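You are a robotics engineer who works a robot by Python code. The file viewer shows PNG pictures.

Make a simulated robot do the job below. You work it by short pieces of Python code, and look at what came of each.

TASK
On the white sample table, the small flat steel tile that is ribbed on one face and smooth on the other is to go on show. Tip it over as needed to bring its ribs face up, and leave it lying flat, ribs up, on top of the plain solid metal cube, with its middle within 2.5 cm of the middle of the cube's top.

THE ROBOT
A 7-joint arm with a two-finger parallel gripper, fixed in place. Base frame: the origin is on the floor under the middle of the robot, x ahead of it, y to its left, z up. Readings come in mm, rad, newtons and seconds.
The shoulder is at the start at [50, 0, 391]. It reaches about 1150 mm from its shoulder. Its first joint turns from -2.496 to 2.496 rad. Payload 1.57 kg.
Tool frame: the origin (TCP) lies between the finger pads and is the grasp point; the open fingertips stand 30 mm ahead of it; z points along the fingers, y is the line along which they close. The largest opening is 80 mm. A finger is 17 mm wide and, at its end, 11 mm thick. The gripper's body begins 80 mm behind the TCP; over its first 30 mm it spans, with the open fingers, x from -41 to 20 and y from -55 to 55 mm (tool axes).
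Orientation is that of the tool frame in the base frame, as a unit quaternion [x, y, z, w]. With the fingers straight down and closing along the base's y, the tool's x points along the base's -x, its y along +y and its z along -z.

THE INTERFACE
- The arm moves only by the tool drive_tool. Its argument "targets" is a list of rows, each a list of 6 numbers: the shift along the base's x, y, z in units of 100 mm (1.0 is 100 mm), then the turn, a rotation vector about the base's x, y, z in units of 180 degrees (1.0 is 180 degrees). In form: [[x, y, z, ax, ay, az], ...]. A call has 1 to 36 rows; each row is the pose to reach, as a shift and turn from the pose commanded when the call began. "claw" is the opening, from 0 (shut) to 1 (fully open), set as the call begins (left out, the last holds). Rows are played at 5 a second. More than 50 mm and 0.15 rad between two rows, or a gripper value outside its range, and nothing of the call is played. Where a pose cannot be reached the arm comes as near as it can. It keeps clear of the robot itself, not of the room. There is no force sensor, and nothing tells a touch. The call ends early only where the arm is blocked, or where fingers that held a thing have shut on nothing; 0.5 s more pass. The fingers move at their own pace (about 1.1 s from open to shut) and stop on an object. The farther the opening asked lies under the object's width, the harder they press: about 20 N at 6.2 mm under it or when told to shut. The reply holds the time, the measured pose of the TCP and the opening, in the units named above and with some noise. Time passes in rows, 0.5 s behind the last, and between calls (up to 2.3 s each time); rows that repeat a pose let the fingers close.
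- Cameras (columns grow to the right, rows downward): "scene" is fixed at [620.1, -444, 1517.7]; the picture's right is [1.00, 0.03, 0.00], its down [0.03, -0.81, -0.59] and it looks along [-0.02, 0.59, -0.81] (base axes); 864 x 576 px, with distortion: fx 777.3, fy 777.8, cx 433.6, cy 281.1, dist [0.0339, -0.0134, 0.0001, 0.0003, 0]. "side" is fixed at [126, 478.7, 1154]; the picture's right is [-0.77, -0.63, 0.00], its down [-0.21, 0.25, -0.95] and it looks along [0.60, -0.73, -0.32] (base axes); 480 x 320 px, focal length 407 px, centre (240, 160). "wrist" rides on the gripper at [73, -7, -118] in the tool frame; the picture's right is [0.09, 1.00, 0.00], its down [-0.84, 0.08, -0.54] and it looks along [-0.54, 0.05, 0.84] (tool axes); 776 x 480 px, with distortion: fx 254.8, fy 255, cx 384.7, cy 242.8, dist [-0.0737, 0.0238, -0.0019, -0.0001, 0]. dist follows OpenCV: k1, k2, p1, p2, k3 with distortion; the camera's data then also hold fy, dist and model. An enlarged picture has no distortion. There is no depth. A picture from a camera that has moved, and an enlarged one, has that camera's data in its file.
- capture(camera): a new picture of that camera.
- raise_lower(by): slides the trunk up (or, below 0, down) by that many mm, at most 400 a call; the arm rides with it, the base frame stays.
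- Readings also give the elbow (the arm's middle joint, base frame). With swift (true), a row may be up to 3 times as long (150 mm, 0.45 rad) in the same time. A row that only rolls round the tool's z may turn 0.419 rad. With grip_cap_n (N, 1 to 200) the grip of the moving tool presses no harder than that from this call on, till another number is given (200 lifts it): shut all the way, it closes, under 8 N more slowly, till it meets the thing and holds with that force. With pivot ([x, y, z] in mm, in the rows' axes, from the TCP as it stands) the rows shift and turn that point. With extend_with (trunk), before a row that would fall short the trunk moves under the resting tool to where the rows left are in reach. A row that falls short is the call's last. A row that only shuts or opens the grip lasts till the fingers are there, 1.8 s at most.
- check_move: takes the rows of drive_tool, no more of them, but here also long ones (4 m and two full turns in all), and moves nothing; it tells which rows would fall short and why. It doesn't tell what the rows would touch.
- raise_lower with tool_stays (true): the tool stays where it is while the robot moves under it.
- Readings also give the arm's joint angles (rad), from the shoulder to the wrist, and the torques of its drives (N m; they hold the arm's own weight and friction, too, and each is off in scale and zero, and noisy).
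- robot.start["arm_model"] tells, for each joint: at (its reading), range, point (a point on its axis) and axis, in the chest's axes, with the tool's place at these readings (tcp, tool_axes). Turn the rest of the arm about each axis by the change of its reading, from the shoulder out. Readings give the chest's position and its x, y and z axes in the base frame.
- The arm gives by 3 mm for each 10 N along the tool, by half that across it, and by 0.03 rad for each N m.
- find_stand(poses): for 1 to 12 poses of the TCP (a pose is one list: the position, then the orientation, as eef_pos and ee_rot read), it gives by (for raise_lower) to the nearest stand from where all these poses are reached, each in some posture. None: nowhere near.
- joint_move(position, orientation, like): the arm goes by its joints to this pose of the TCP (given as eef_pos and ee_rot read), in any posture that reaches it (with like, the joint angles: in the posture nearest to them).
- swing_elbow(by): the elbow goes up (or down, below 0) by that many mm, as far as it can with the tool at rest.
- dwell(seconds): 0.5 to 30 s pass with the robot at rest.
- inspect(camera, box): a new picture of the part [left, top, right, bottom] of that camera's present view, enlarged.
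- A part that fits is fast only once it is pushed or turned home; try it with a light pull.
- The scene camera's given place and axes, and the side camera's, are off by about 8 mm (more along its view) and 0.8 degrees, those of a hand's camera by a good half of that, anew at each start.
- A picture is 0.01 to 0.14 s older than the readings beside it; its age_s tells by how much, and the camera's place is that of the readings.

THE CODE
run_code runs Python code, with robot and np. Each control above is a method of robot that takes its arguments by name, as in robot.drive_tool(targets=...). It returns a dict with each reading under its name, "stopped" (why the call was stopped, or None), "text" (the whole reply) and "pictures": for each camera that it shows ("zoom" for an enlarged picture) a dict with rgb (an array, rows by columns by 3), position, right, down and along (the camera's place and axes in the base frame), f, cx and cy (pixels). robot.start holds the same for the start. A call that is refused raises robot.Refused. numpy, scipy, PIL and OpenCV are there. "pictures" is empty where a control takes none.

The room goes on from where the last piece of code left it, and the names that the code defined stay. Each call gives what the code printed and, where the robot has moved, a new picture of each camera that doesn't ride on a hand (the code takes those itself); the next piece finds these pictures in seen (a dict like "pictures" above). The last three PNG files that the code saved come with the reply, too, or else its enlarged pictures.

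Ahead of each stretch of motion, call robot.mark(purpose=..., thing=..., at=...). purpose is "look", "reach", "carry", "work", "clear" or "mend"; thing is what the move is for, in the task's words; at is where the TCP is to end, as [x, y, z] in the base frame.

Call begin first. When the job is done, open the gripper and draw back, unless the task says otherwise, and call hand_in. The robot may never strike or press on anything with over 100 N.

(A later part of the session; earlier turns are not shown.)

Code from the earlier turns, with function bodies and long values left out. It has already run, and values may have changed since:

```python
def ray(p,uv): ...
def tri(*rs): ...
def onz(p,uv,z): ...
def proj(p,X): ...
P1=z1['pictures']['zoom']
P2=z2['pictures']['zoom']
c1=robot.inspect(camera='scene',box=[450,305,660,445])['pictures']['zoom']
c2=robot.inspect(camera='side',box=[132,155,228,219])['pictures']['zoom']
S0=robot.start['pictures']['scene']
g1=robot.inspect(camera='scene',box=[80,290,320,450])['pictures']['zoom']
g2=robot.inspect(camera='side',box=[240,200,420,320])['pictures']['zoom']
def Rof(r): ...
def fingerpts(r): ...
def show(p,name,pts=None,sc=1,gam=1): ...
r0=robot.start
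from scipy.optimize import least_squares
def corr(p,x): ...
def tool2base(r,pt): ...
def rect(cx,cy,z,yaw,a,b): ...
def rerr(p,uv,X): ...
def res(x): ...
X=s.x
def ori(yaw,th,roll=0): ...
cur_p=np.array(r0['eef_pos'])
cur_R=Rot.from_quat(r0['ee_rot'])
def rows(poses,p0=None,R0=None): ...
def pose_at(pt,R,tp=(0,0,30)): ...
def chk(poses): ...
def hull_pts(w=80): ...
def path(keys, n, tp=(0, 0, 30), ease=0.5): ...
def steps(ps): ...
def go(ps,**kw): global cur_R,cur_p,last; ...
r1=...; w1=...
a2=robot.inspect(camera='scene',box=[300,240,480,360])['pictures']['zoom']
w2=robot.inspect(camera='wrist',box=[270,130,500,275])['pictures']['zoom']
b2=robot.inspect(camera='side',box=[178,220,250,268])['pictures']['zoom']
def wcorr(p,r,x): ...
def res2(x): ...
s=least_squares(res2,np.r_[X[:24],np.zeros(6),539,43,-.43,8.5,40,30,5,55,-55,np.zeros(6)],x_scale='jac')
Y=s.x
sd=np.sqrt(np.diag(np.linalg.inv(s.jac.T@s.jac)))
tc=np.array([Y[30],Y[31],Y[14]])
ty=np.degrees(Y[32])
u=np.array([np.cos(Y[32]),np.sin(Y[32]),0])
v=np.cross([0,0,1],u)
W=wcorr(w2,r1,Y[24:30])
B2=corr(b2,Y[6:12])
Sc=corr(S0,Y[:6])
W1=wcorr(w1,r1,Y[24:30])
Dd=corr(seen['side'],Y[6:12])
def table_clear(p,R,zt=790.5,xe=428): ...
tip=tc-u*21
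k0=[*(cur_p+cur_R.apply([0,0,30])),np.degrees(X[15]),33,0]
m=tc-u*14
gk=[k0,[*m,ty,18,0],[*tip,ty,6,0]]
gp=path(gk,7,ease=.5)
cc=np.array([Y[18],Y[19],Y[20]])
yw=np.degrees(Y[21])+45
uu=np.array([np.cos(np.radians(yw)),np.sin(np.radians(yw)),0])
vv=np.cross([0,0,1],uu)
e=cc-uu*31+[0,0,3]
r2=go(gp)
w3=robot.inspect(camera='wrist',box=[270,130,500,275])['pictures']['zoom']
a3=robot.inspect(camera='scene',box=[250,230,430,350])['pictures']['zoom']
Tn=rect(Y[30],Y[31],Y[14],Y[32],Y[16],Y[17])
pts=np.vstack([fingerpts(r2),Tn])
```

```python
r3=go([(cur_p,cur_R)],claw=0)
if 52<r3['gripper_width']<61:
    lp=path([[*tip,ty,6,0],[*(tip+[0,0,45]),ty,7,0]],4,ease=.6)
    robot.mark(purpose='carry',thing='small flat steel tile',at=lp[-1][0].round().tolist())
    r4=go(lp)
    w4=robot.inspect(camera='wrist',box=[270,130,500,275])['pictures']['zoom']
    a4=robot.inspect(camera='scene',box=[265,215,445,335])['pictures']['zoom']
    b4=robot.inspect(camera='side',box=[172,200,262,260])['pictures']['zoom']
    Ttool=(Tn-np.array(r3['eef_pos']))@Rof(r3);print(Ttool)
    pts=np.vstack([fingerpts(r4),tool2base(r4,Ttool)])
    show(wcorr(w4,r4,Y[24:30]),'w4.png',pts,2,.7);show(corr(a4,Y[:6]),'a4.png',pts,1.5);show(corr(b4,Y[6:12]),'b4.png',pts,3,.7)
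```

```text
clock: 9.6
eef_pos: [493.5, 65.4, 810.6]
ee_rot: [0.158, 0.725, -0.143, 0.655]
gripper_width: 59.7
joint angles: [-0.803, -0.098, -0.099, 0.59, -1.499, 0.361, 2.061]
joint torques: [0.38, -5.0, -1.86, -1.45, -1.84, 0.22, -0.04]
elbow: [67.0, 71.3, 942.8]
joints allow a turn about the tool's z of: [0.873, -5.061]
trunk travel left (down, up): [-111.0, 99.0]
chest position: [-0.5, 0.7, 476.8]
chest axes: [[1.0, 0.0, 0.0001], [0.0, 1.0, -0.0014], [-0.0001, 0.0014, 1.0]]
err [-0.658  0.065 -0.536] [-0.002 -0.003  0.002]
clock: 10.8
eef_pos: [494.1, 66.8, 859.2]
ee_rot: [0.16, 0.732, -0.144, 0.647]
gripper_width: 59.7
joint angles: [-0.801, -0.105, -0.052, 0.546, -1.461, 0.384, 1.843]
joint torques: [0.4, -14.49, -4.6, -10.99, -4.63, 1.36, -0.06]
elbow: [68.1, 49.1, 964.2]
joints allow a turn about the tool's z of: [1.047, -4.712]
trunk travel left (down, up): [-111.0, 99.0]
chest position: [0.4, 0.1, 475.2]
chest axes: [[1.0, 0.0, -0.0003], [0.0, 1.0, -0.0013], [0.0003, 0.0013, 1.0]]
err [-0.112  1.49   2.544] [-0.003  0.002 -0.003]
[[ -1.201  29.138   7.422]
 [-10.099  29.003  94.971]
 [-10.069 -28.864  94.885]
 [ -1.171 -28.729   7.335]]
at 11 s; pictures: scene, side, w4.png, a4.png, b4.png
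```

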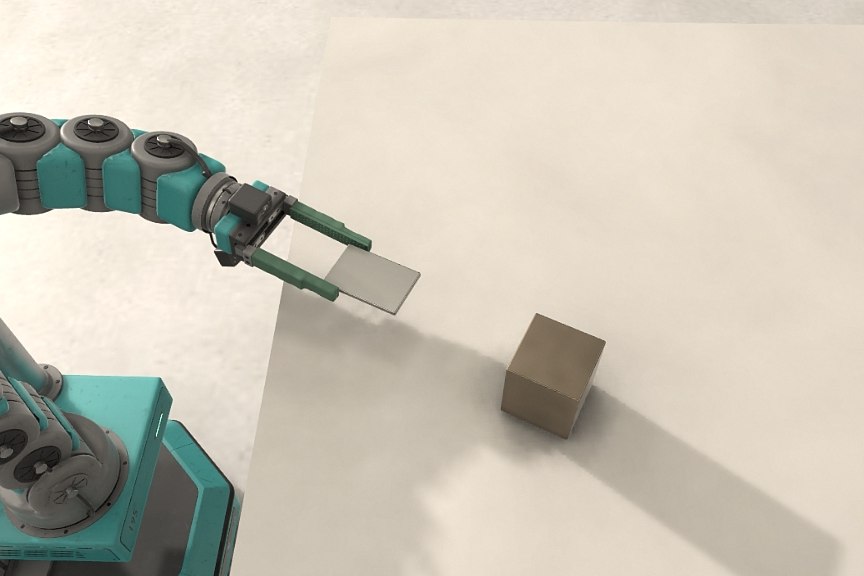

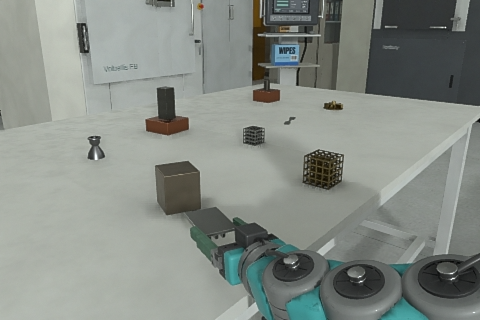

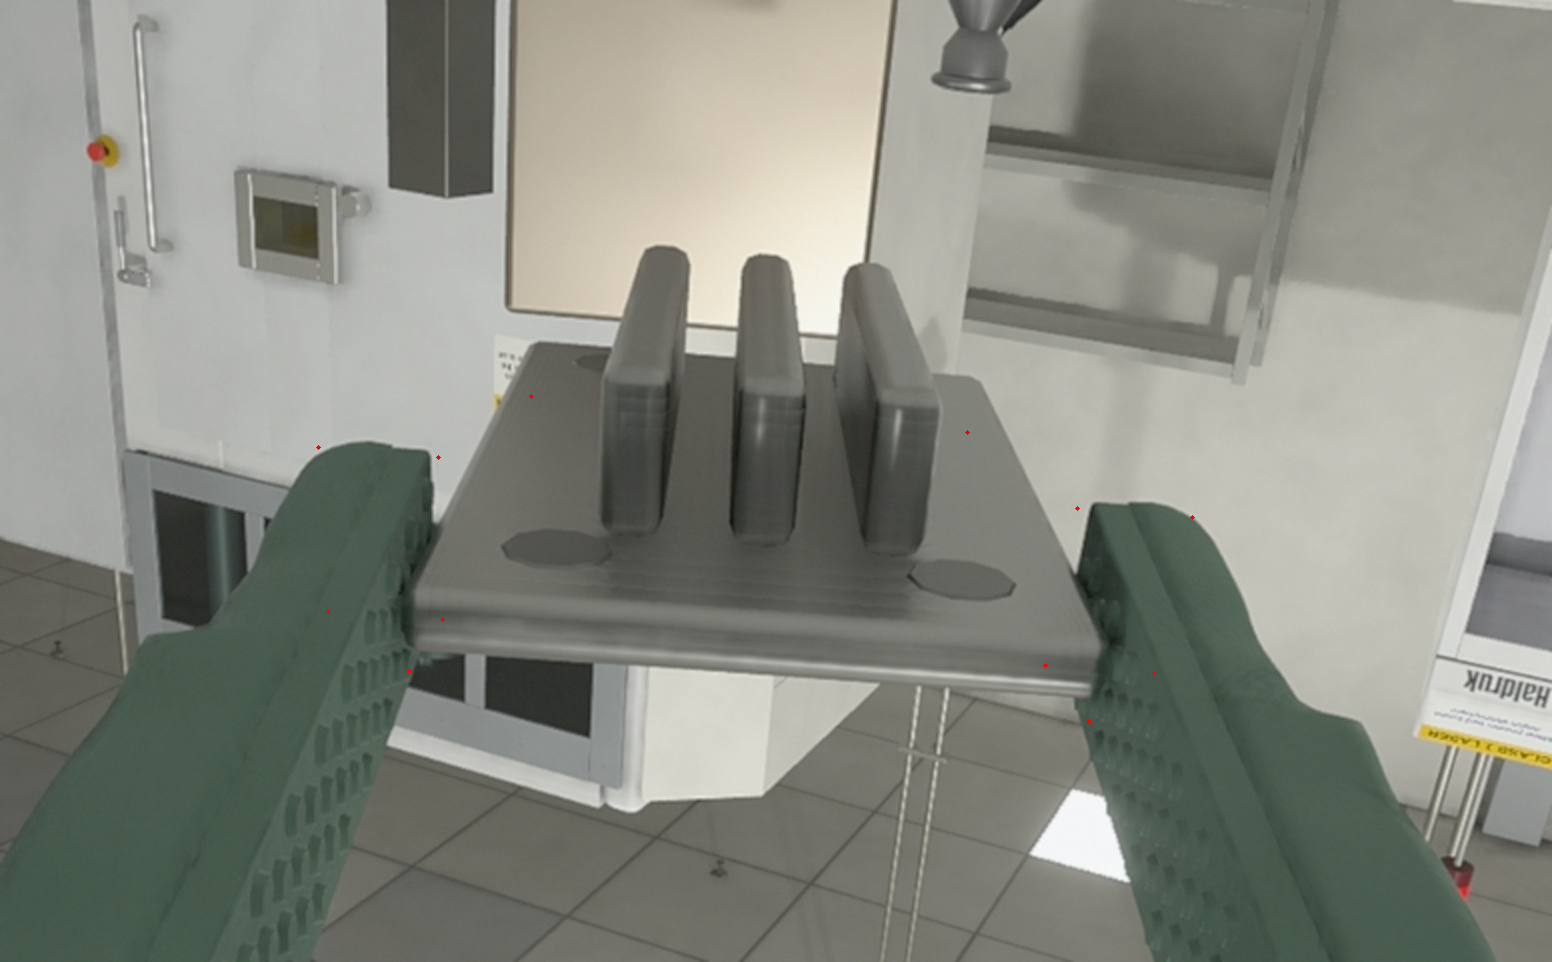

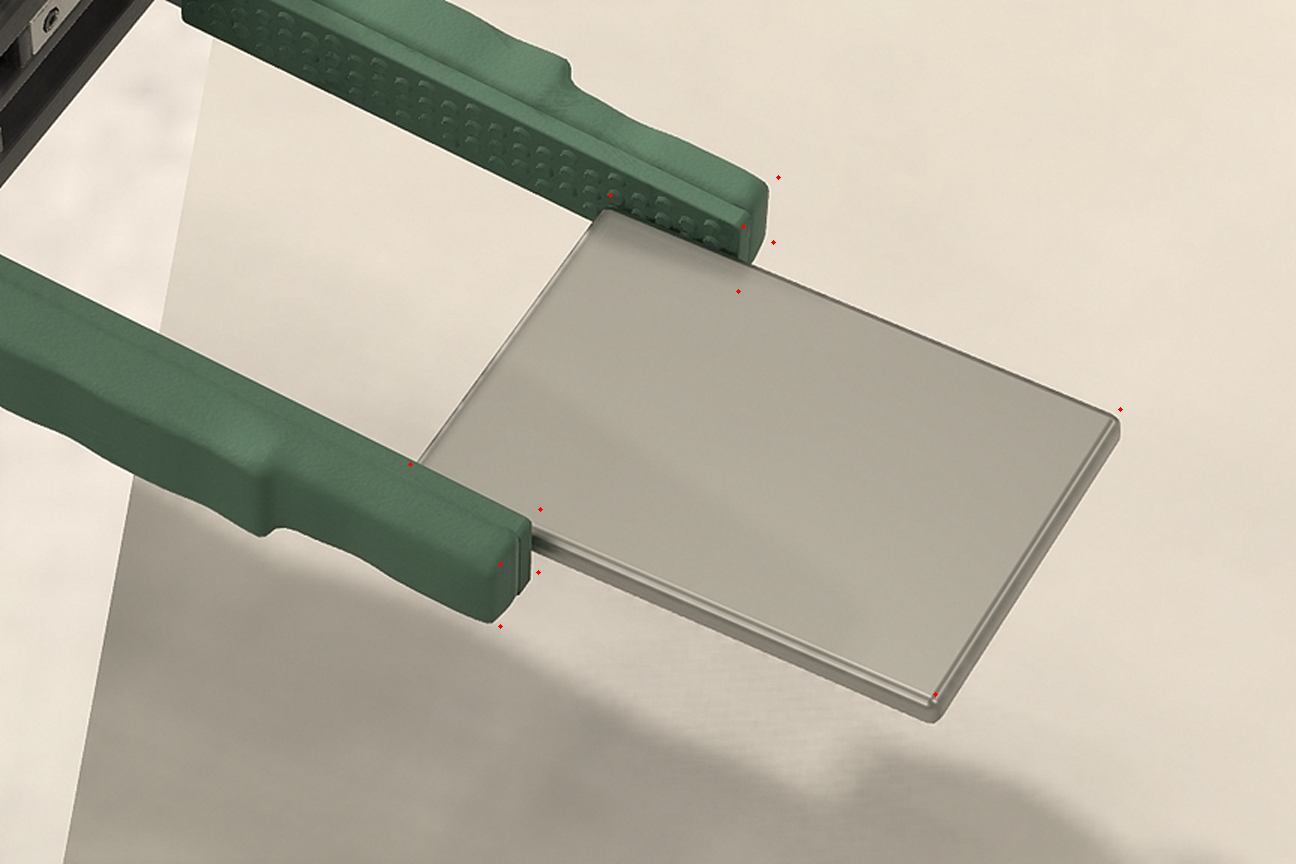

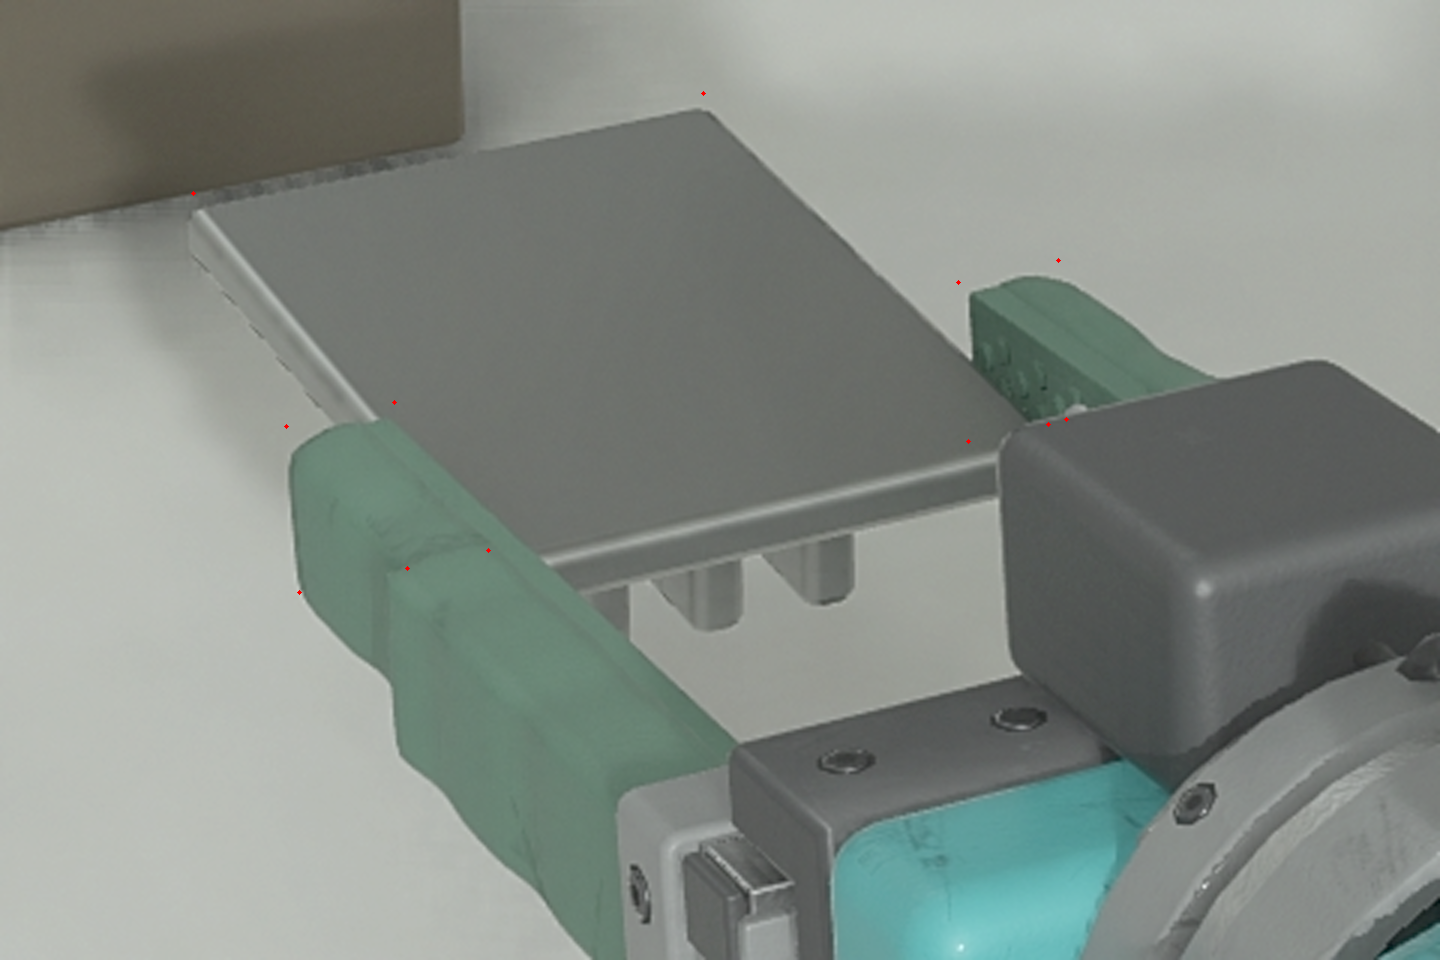

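```python
e=cc-uu*30.5+[0,0,3]
ck=[[*(tip+[0,0,45]),ty,7,0],[*(tip+[14,-8,100]),ty+4,8,-28],[585,-10,932,-9,7,-100],[655,-52,928,10,2,-162],[*(e+[0,0,26]),yw,-2,-180]]
cp=path(ck,34,ease=.35)
st=steps(cp);t=chk(cp);print(st,t,min(table_clear(*q) for q in cp),[round((p+R.apply(Ttool))[:,2].min()) for p,R in cp])
if t.startswith('every') and st[1]<.149:
    robot.mark(purpose='carry',thing='small flat steel tile',at=cp[-1][0].round().tolist())
    r5=go(cp)
    w5=robot.inspect(camera='wrist',box=[270,130,500,275])['pictures']['zoom']
    a5=robot.inspect(camera='scene',box=[455,285,635,405])['pictures']['zoom']
    b5=robot.inspect(camera='side',box=[140,135,230,195])['pictures']['zoom']
    Ct=rect(*Y[18:23],Y[22])
    pts=np.vstack([fingerpts(r5),tool2base(r5,Ttool),Ct])
    show(wcorr(w5,r5,Y[24:30]),'w5.png',pts,2,.7);show(corr(a5,Y[:6]),'a5.png',pts,1.5);show(corr(b5,Y[6:12]),'b5.png',pts,3,.7)
```

```text
(np.float64(11.876239200516872), 0.13170859041371355) every row is in reach 40.60373492453933 [862, 869, 876, 882, 888, 892, 894, 895, 895, 895, 896, 896, 896, 895, 895, 895, 894, 894, 894, 894, 895, 896, 897, 899, 901, 902, 904, 906, 908, 907, 905, 902, 898, 895]
clock: 18.1
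eef_pos: [671.4, -78.0, 902.2]
ee_rot: [0.685, 0.123, 0.708, -0.124]
gripper_width: 59.7
joint angles: [0.145, 0.012, 0.305, 0.424, -1.819, -0.152, -1.97]
joint torques: [-0.4, -26.6, -3.6, -9.95, 2.13, -1.79, -0.07]
elbow: [192.4, -156.7, 923.3]
joints allow a turn about the tool's z of: [4.887, -1.571]
trunk travel left (down, up): [-111.0, 99.0]
chest position: [1.1, -0.2, 474.3]
chest axes: [[1.0, 0.0, -0.0013], [0.0, 1.0, -0.0001], [0.0013, 0.0001, 1.0]]
err [-1.603 -1.225  0.422] [-0.005  0.001  0.001]
at 18 s; pictures: scene, side, w5.png, a5.png, b5.png
```

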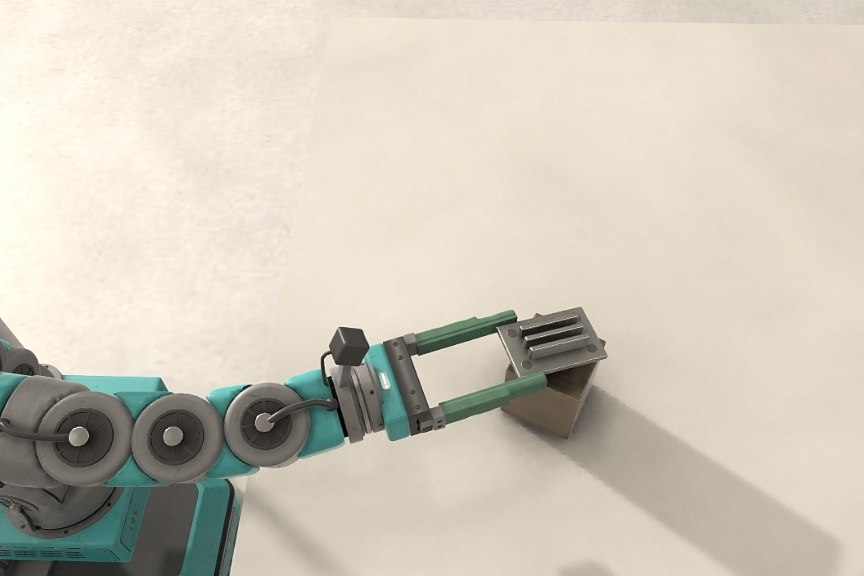

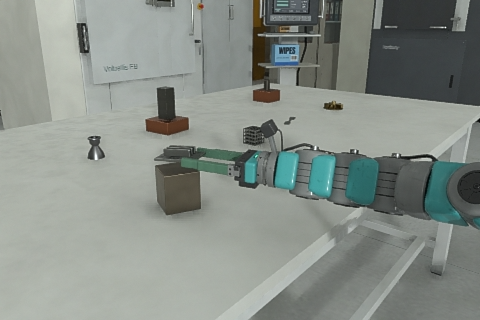

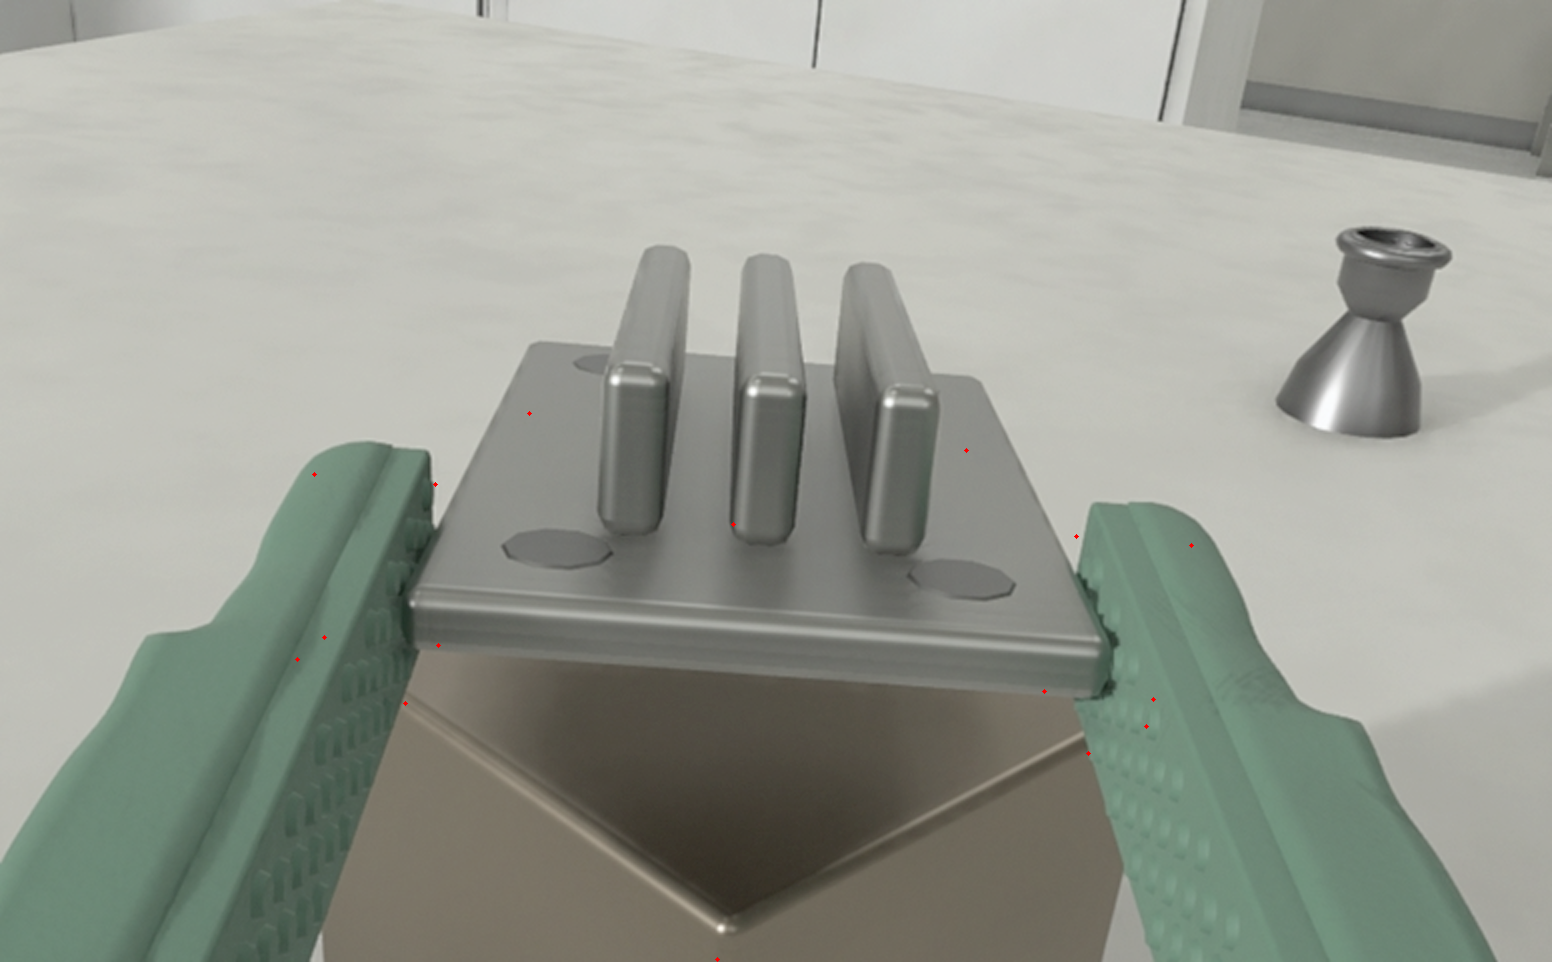

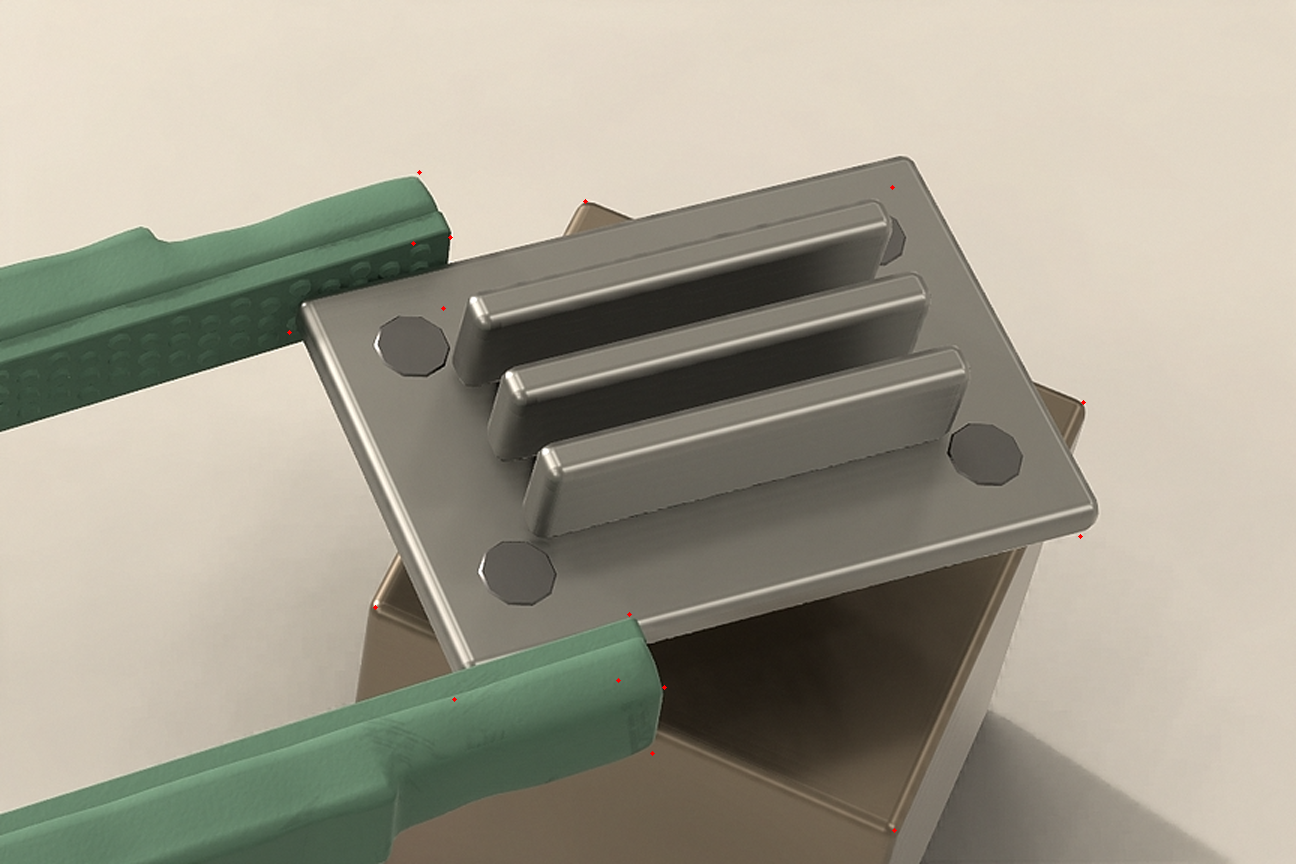

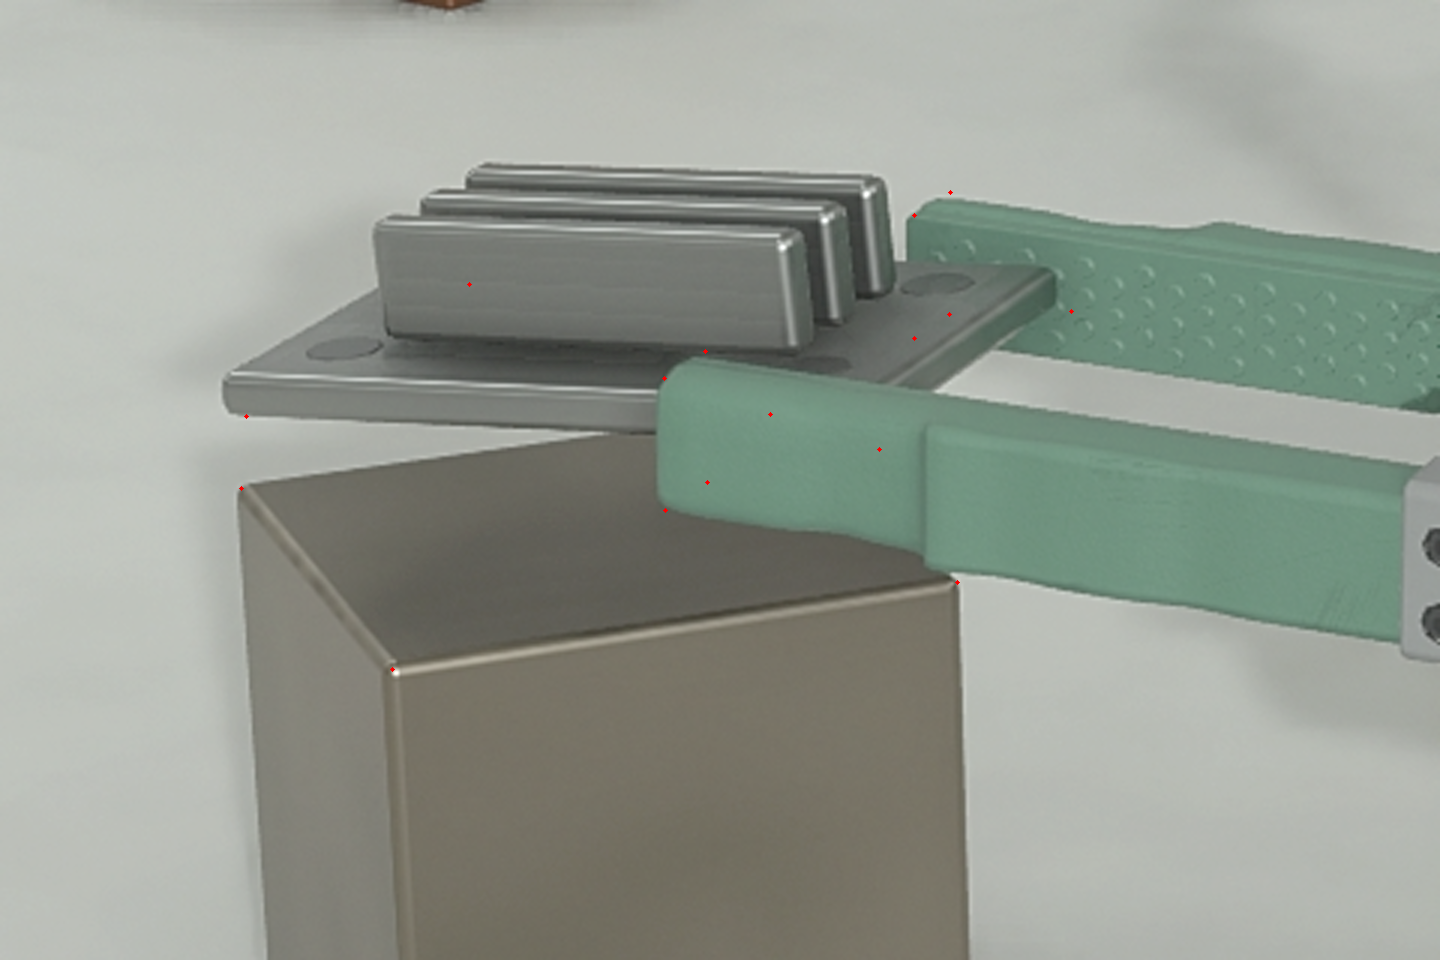

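```python
A5=corr(a5,Y[:6]);B5=corr(b5,Y[6:12]);F=np.array([uu,vv,[0,0,1]])
def t2(a,b,A=A5,B=B5):
    q,e=tri(ray(A,np.array(a)/1.5),ray(B,np.array(b)/3));return q,e[0]
obs={'far-left top':((908,158),(226,377)),'near-right top':((466,665),(1053,270)),'dot NR':((518,573),(937,284)),
'ribL near':((478,308),(790,234)),'ribL far':((884,209),(381,220)),'ribR near':((550,457),(874,180)),'ribR far':((961,356),(476,168)),
'fingerR top':((636,618),(908,219)),'fingerL top':((450,230),(698,356)),'cube L':((587,204),(394,668)),'cube near':((376,606),(955,583)),'cube far':((1082,404),(242,488))}
for k,(a,b) in obs.items():
    q,er=t2(a,b);print(k,F@(q-cc),round(er,2))
print('tip',F@(tool2base(r5,[0,0,30])[0]-cc),'model smooth',(tool2base(r5,Ttool)-cc)@F.T)
b6=robot.inspect(camera='side',box=[255,125,405,225])['pictures']['zoom']
wc=tool2base(r5,[0,0,-215])[0];print(wc)
an=np.linspace(0,2*np.pi,24)
ring=np.vstack([wc+np.c_[42*np.cos(an),42*np.sin(an),an*0+dz] for dz in(-35,35)]+[wc])
show(corr(b6,Y[6:12]),'b6.png',ring,3,.7)
```

```text
far-left top [34.64  29.071 26.334] 0.14
near-right top [-53.247 -28.4    33.175] 0.1
dot NR [-41.836 -17.956  33.051] 0.25
ribL near [-36.485  12.259  47.848] 0.34
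ribL far [20.823 12.537 43.643] 0.23
ribR near [-36.498 -11.491  48.203] 0.22
ribR far [ 20.542 -11.481  43.884] 0.15
fingerR top [-31.715 -30.723  37.083] 0.09
fingerL top [-32.308  30.607  37.359] 0.07
cube L [ 0.092 51.263 -0.125] 0.06
cube near [-51.491   0.2    -0.099] 0.06
cube far [51.539 -0.121 -0.07 ] 0.05
tip [-32.424  -0.57   29.343] model smooth [[-54.925 -29.736  27.539]
 [ 32.865 -29.548  21.469]
 [ 32.726  28.319  21.249]
 [-55.065  28.131  27.318]]
[ 469.618 -151.897  895.265]
at 18 s; pictures: b6.png
```

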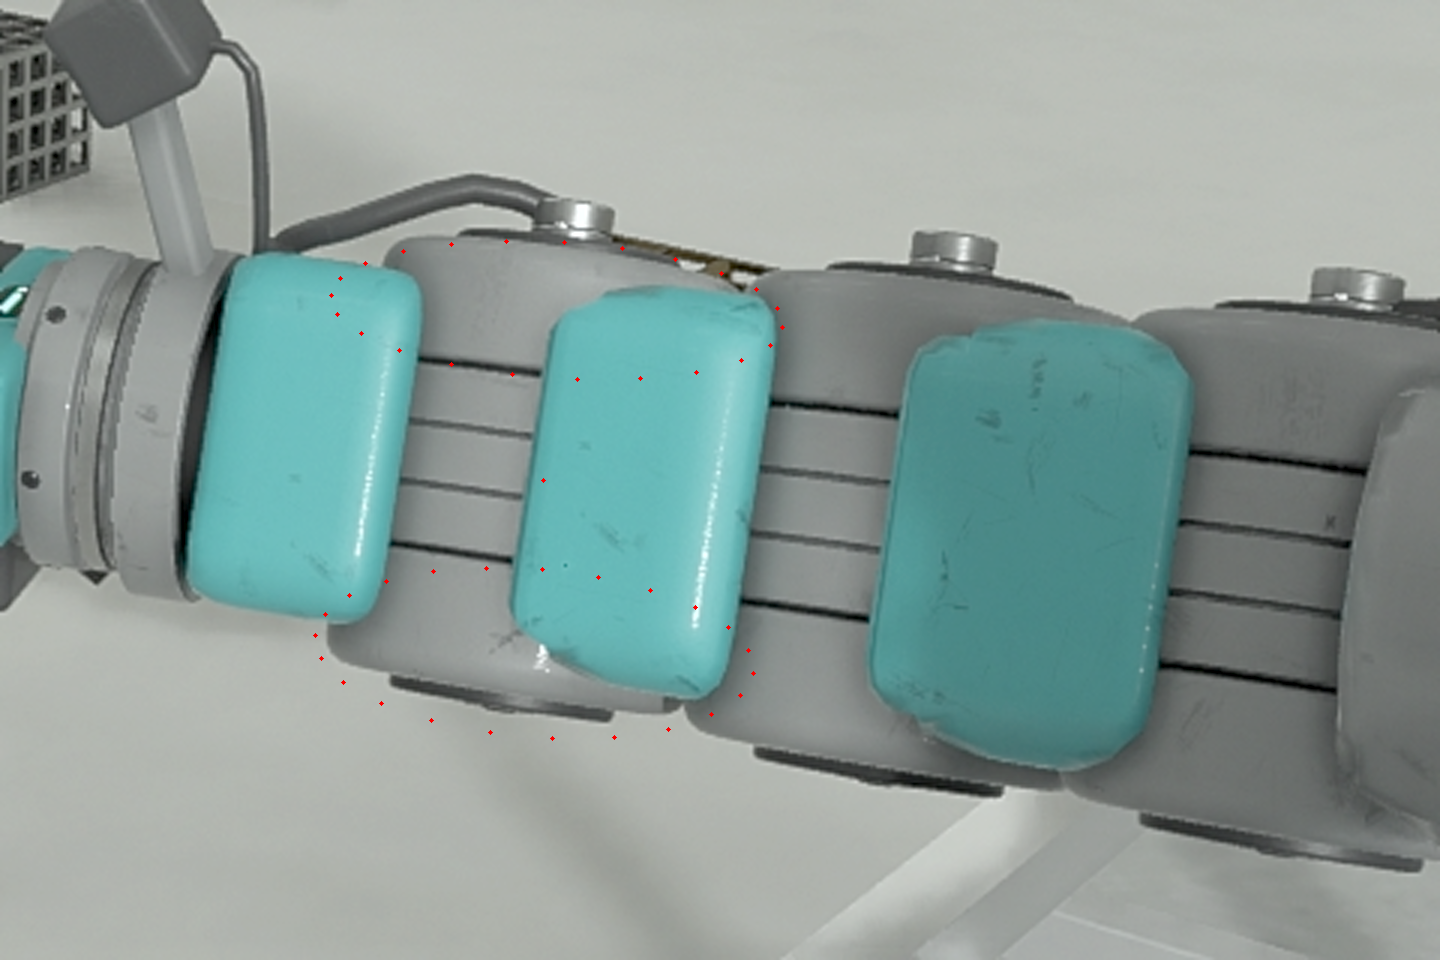

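```python
e2=cc-uu*28.5+[0,0,2.5]
dp=path([[*(e+[0,0,26]),yw,-2,-180],[*e2,yw,-5,-180]],8,ease=.8)
t=chk(dp);print(t)
if t.startswith('every'):
    robot.mark(purpose='carry',thing='small flat steel tile',at=dp[-1][0].round().tolist())
    r6=go(dp)
    a7=robot.inspect(camera='scene',box=[455,285,635,405])['pictures']['zoom']
    b7=robot.inspect(camera='side',box=[140,135,230,195])['pictures']['zoom']
    w7=robot.inspect(camera='wrist',box=[270,130,500,275])['pictures']['zoom']
    show(w7,'w7.png',None,2,.7);show(corr(a7,Y[:6]),'a7.png',Ct,1.5);show(corr(b7,Y[6:12]),'b7.png',Ct,3,.7)
```

```text
every row is in reach
clock: 20.0
eef_pos: [675.5, -77.5, 875.3]
ee_rot: [0.662, 0.114, 0.729, -0.129]
gripper_width: 59.7
joint angles: [0.019, -0.002, 0.487, 0.44, -1.801, -0.096, -2.318]
joint torques: [0.05, -16.81, -7.02, -3.0, 0.6, -0.9, 0.1]
elbow: [200.3, -202.3, 871.6]
joints allow a turn about the tool's z of: [5.236, -1.396]
trunk travel left (down, up): [-111.0, 99.0]
chest position: [1.0, -0.2, 474.4]
chest axes: [[1.0, 0.0, -0.001], [0.0, 1.0, 0.0], [0.001, 0.0, 1.0]]
err [ 0.528 -1.444  1.59 ] [ 0.008 -0.008 -0.004]
at 20 s; pictures: scene, side, w7.png, a7.png, b7.png
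```

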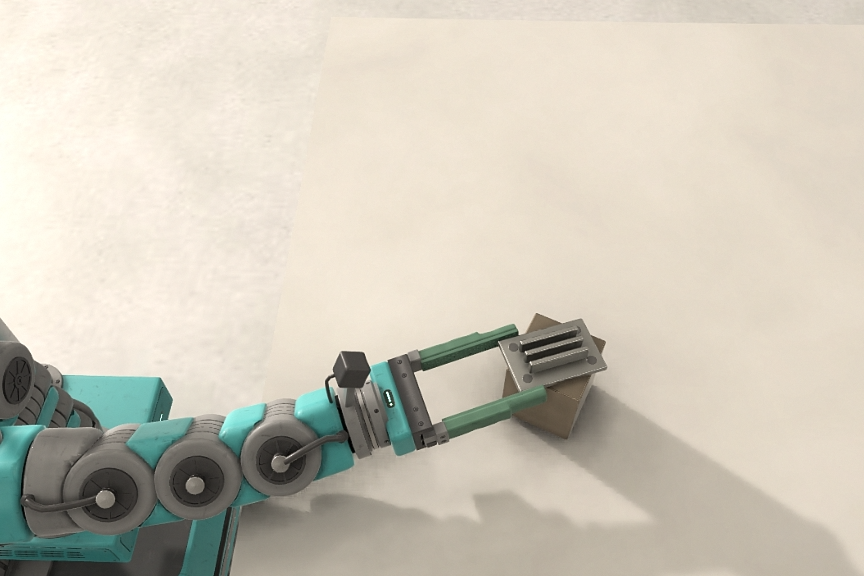

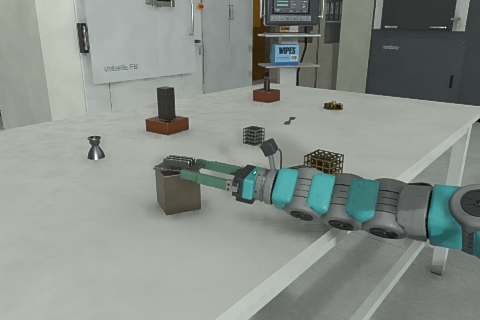

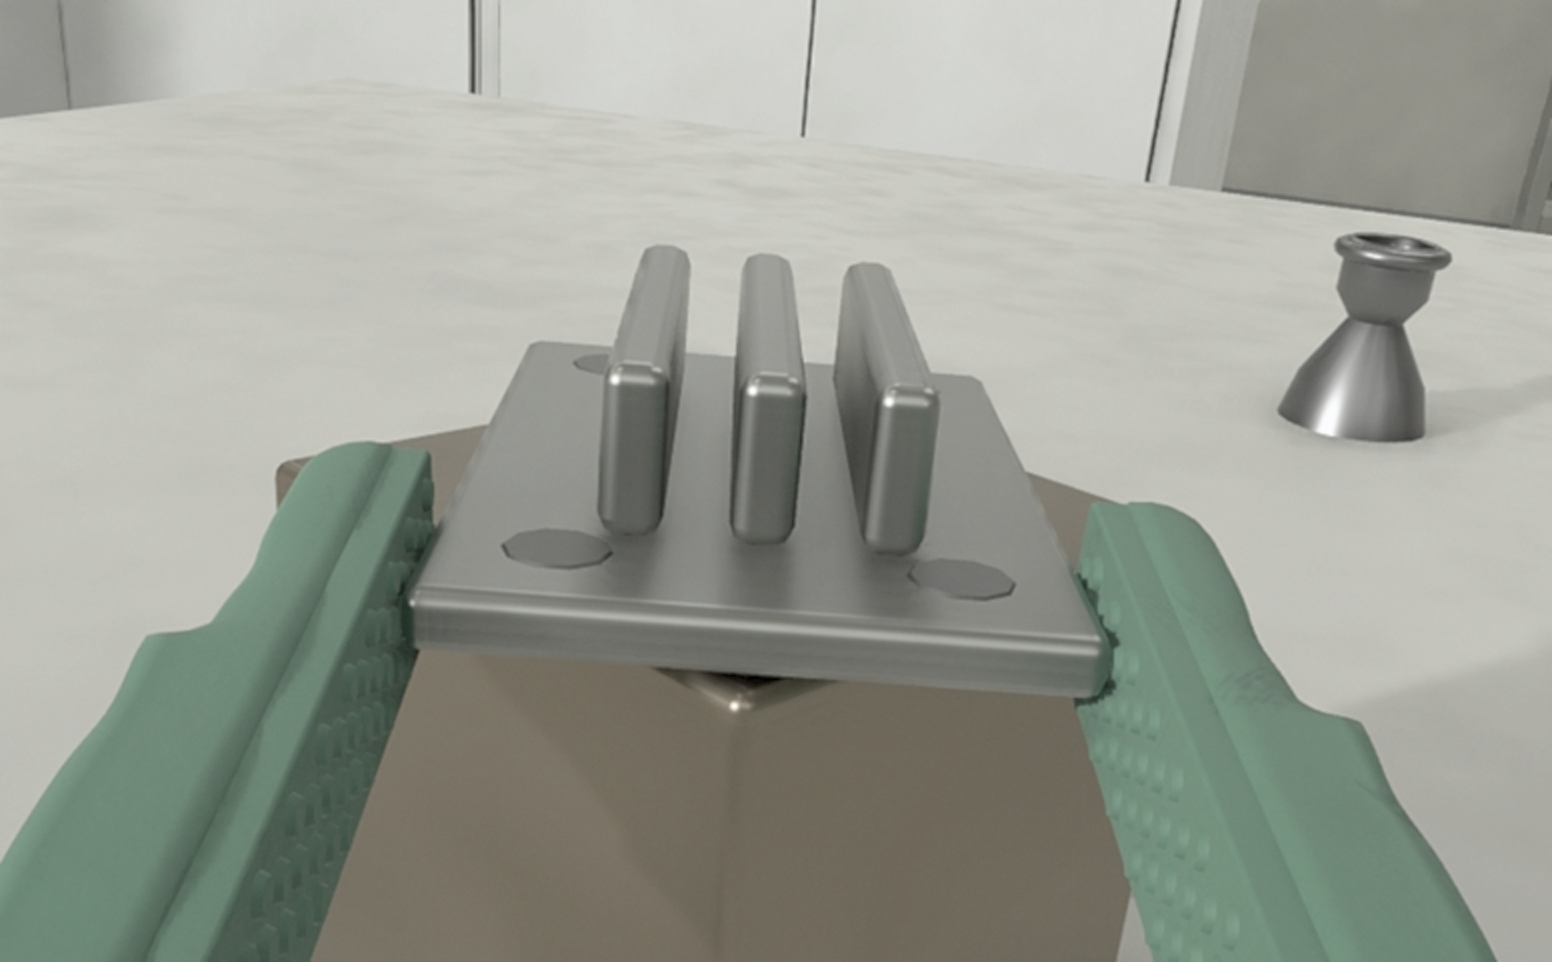

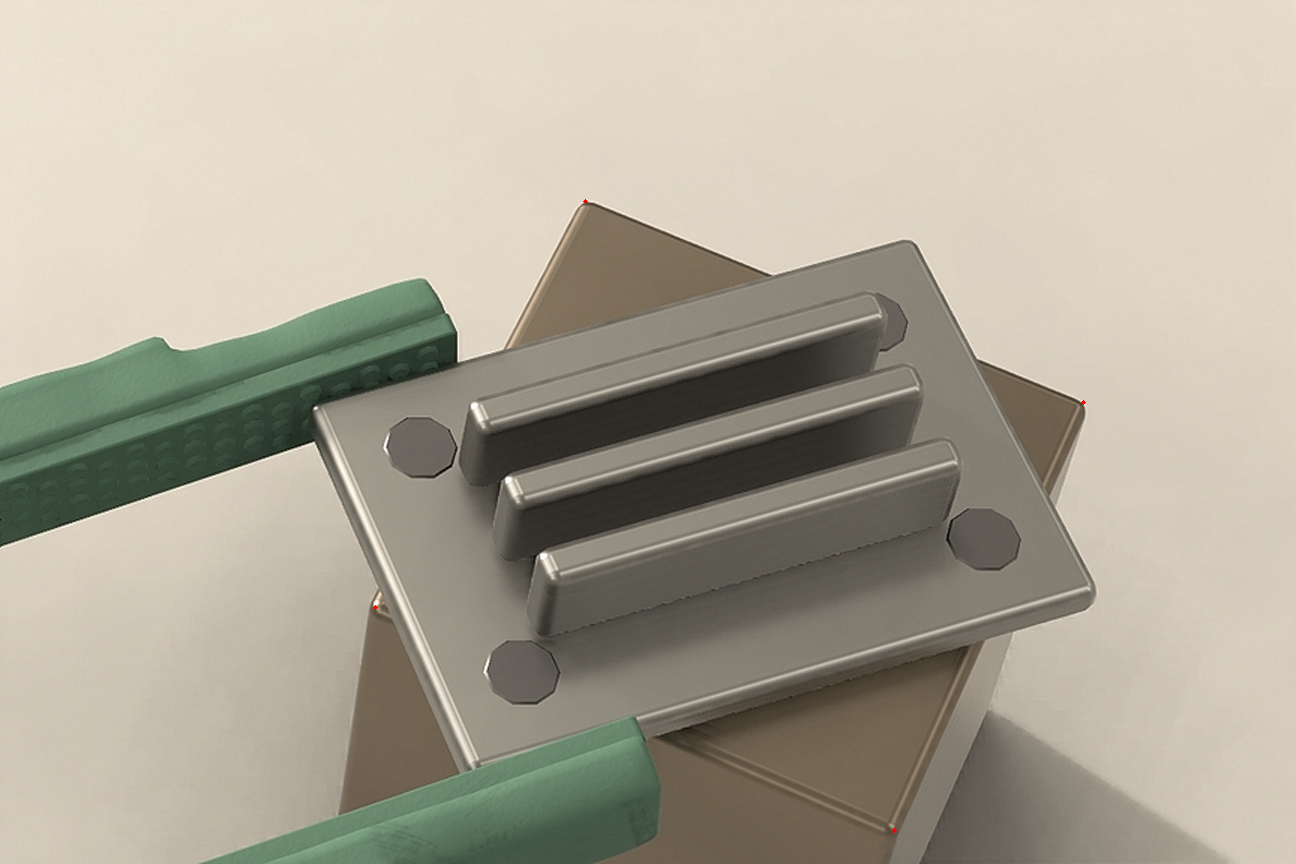

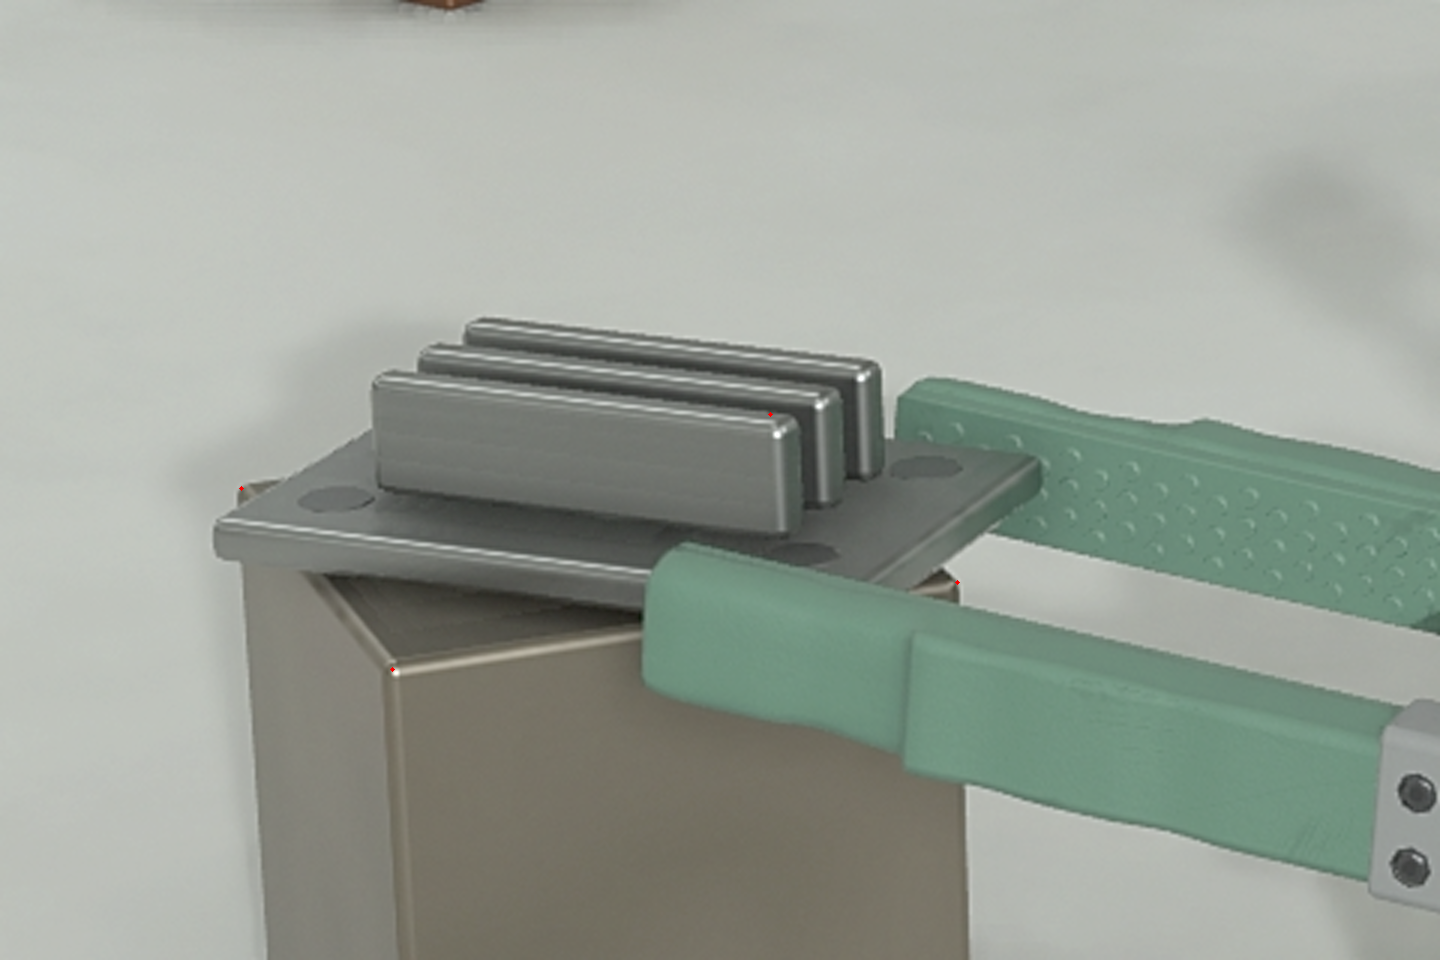

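```python
obs={'far-left top':((910,242),(217,522)),'near-right top':((476,767),(1038,458)),'dot NR':((522,672),(925,468)),
'ribL near':((482,412),(781,420)),'ribL far':((877,301),(382,375)),'ribR near':((550,562),(865,366)),'ribR far':((954,446),(475,322))}
for k,(a,b) in obs.items():
    q,er=t2(a,b);print(k,F@(q-cc),round(er,2))
b8=robot.inspect(camera='side',box=[260,160,410,260])['pictures']['zoom']
wc=tool2base(r6,[0,0,-215])[0];print(wc)
show(corr(b8,Y[6:12]),'b8.png',np.array([wc,[wc[0],wc[1],790]]),3,.7)
```

```text
far-left top [37.902 27.998  6.189] 0.23
near-right top [-49.864 -29.588   6.779] 0.0
dot NR [-38.954 -18.751   7.525] 0.2
ribL near [-33.842  11.358  23.018] 0.31
ribL far [22.696 11.414 22.489] 0.14
ribR near [-34.019 -12.4    22.799] 0.29
ribR far [ 22.67  -12.543  22.45 ] 0.06
[ 474.17  -150.006  854.465]
at 20 s; pictures: b8.png
```

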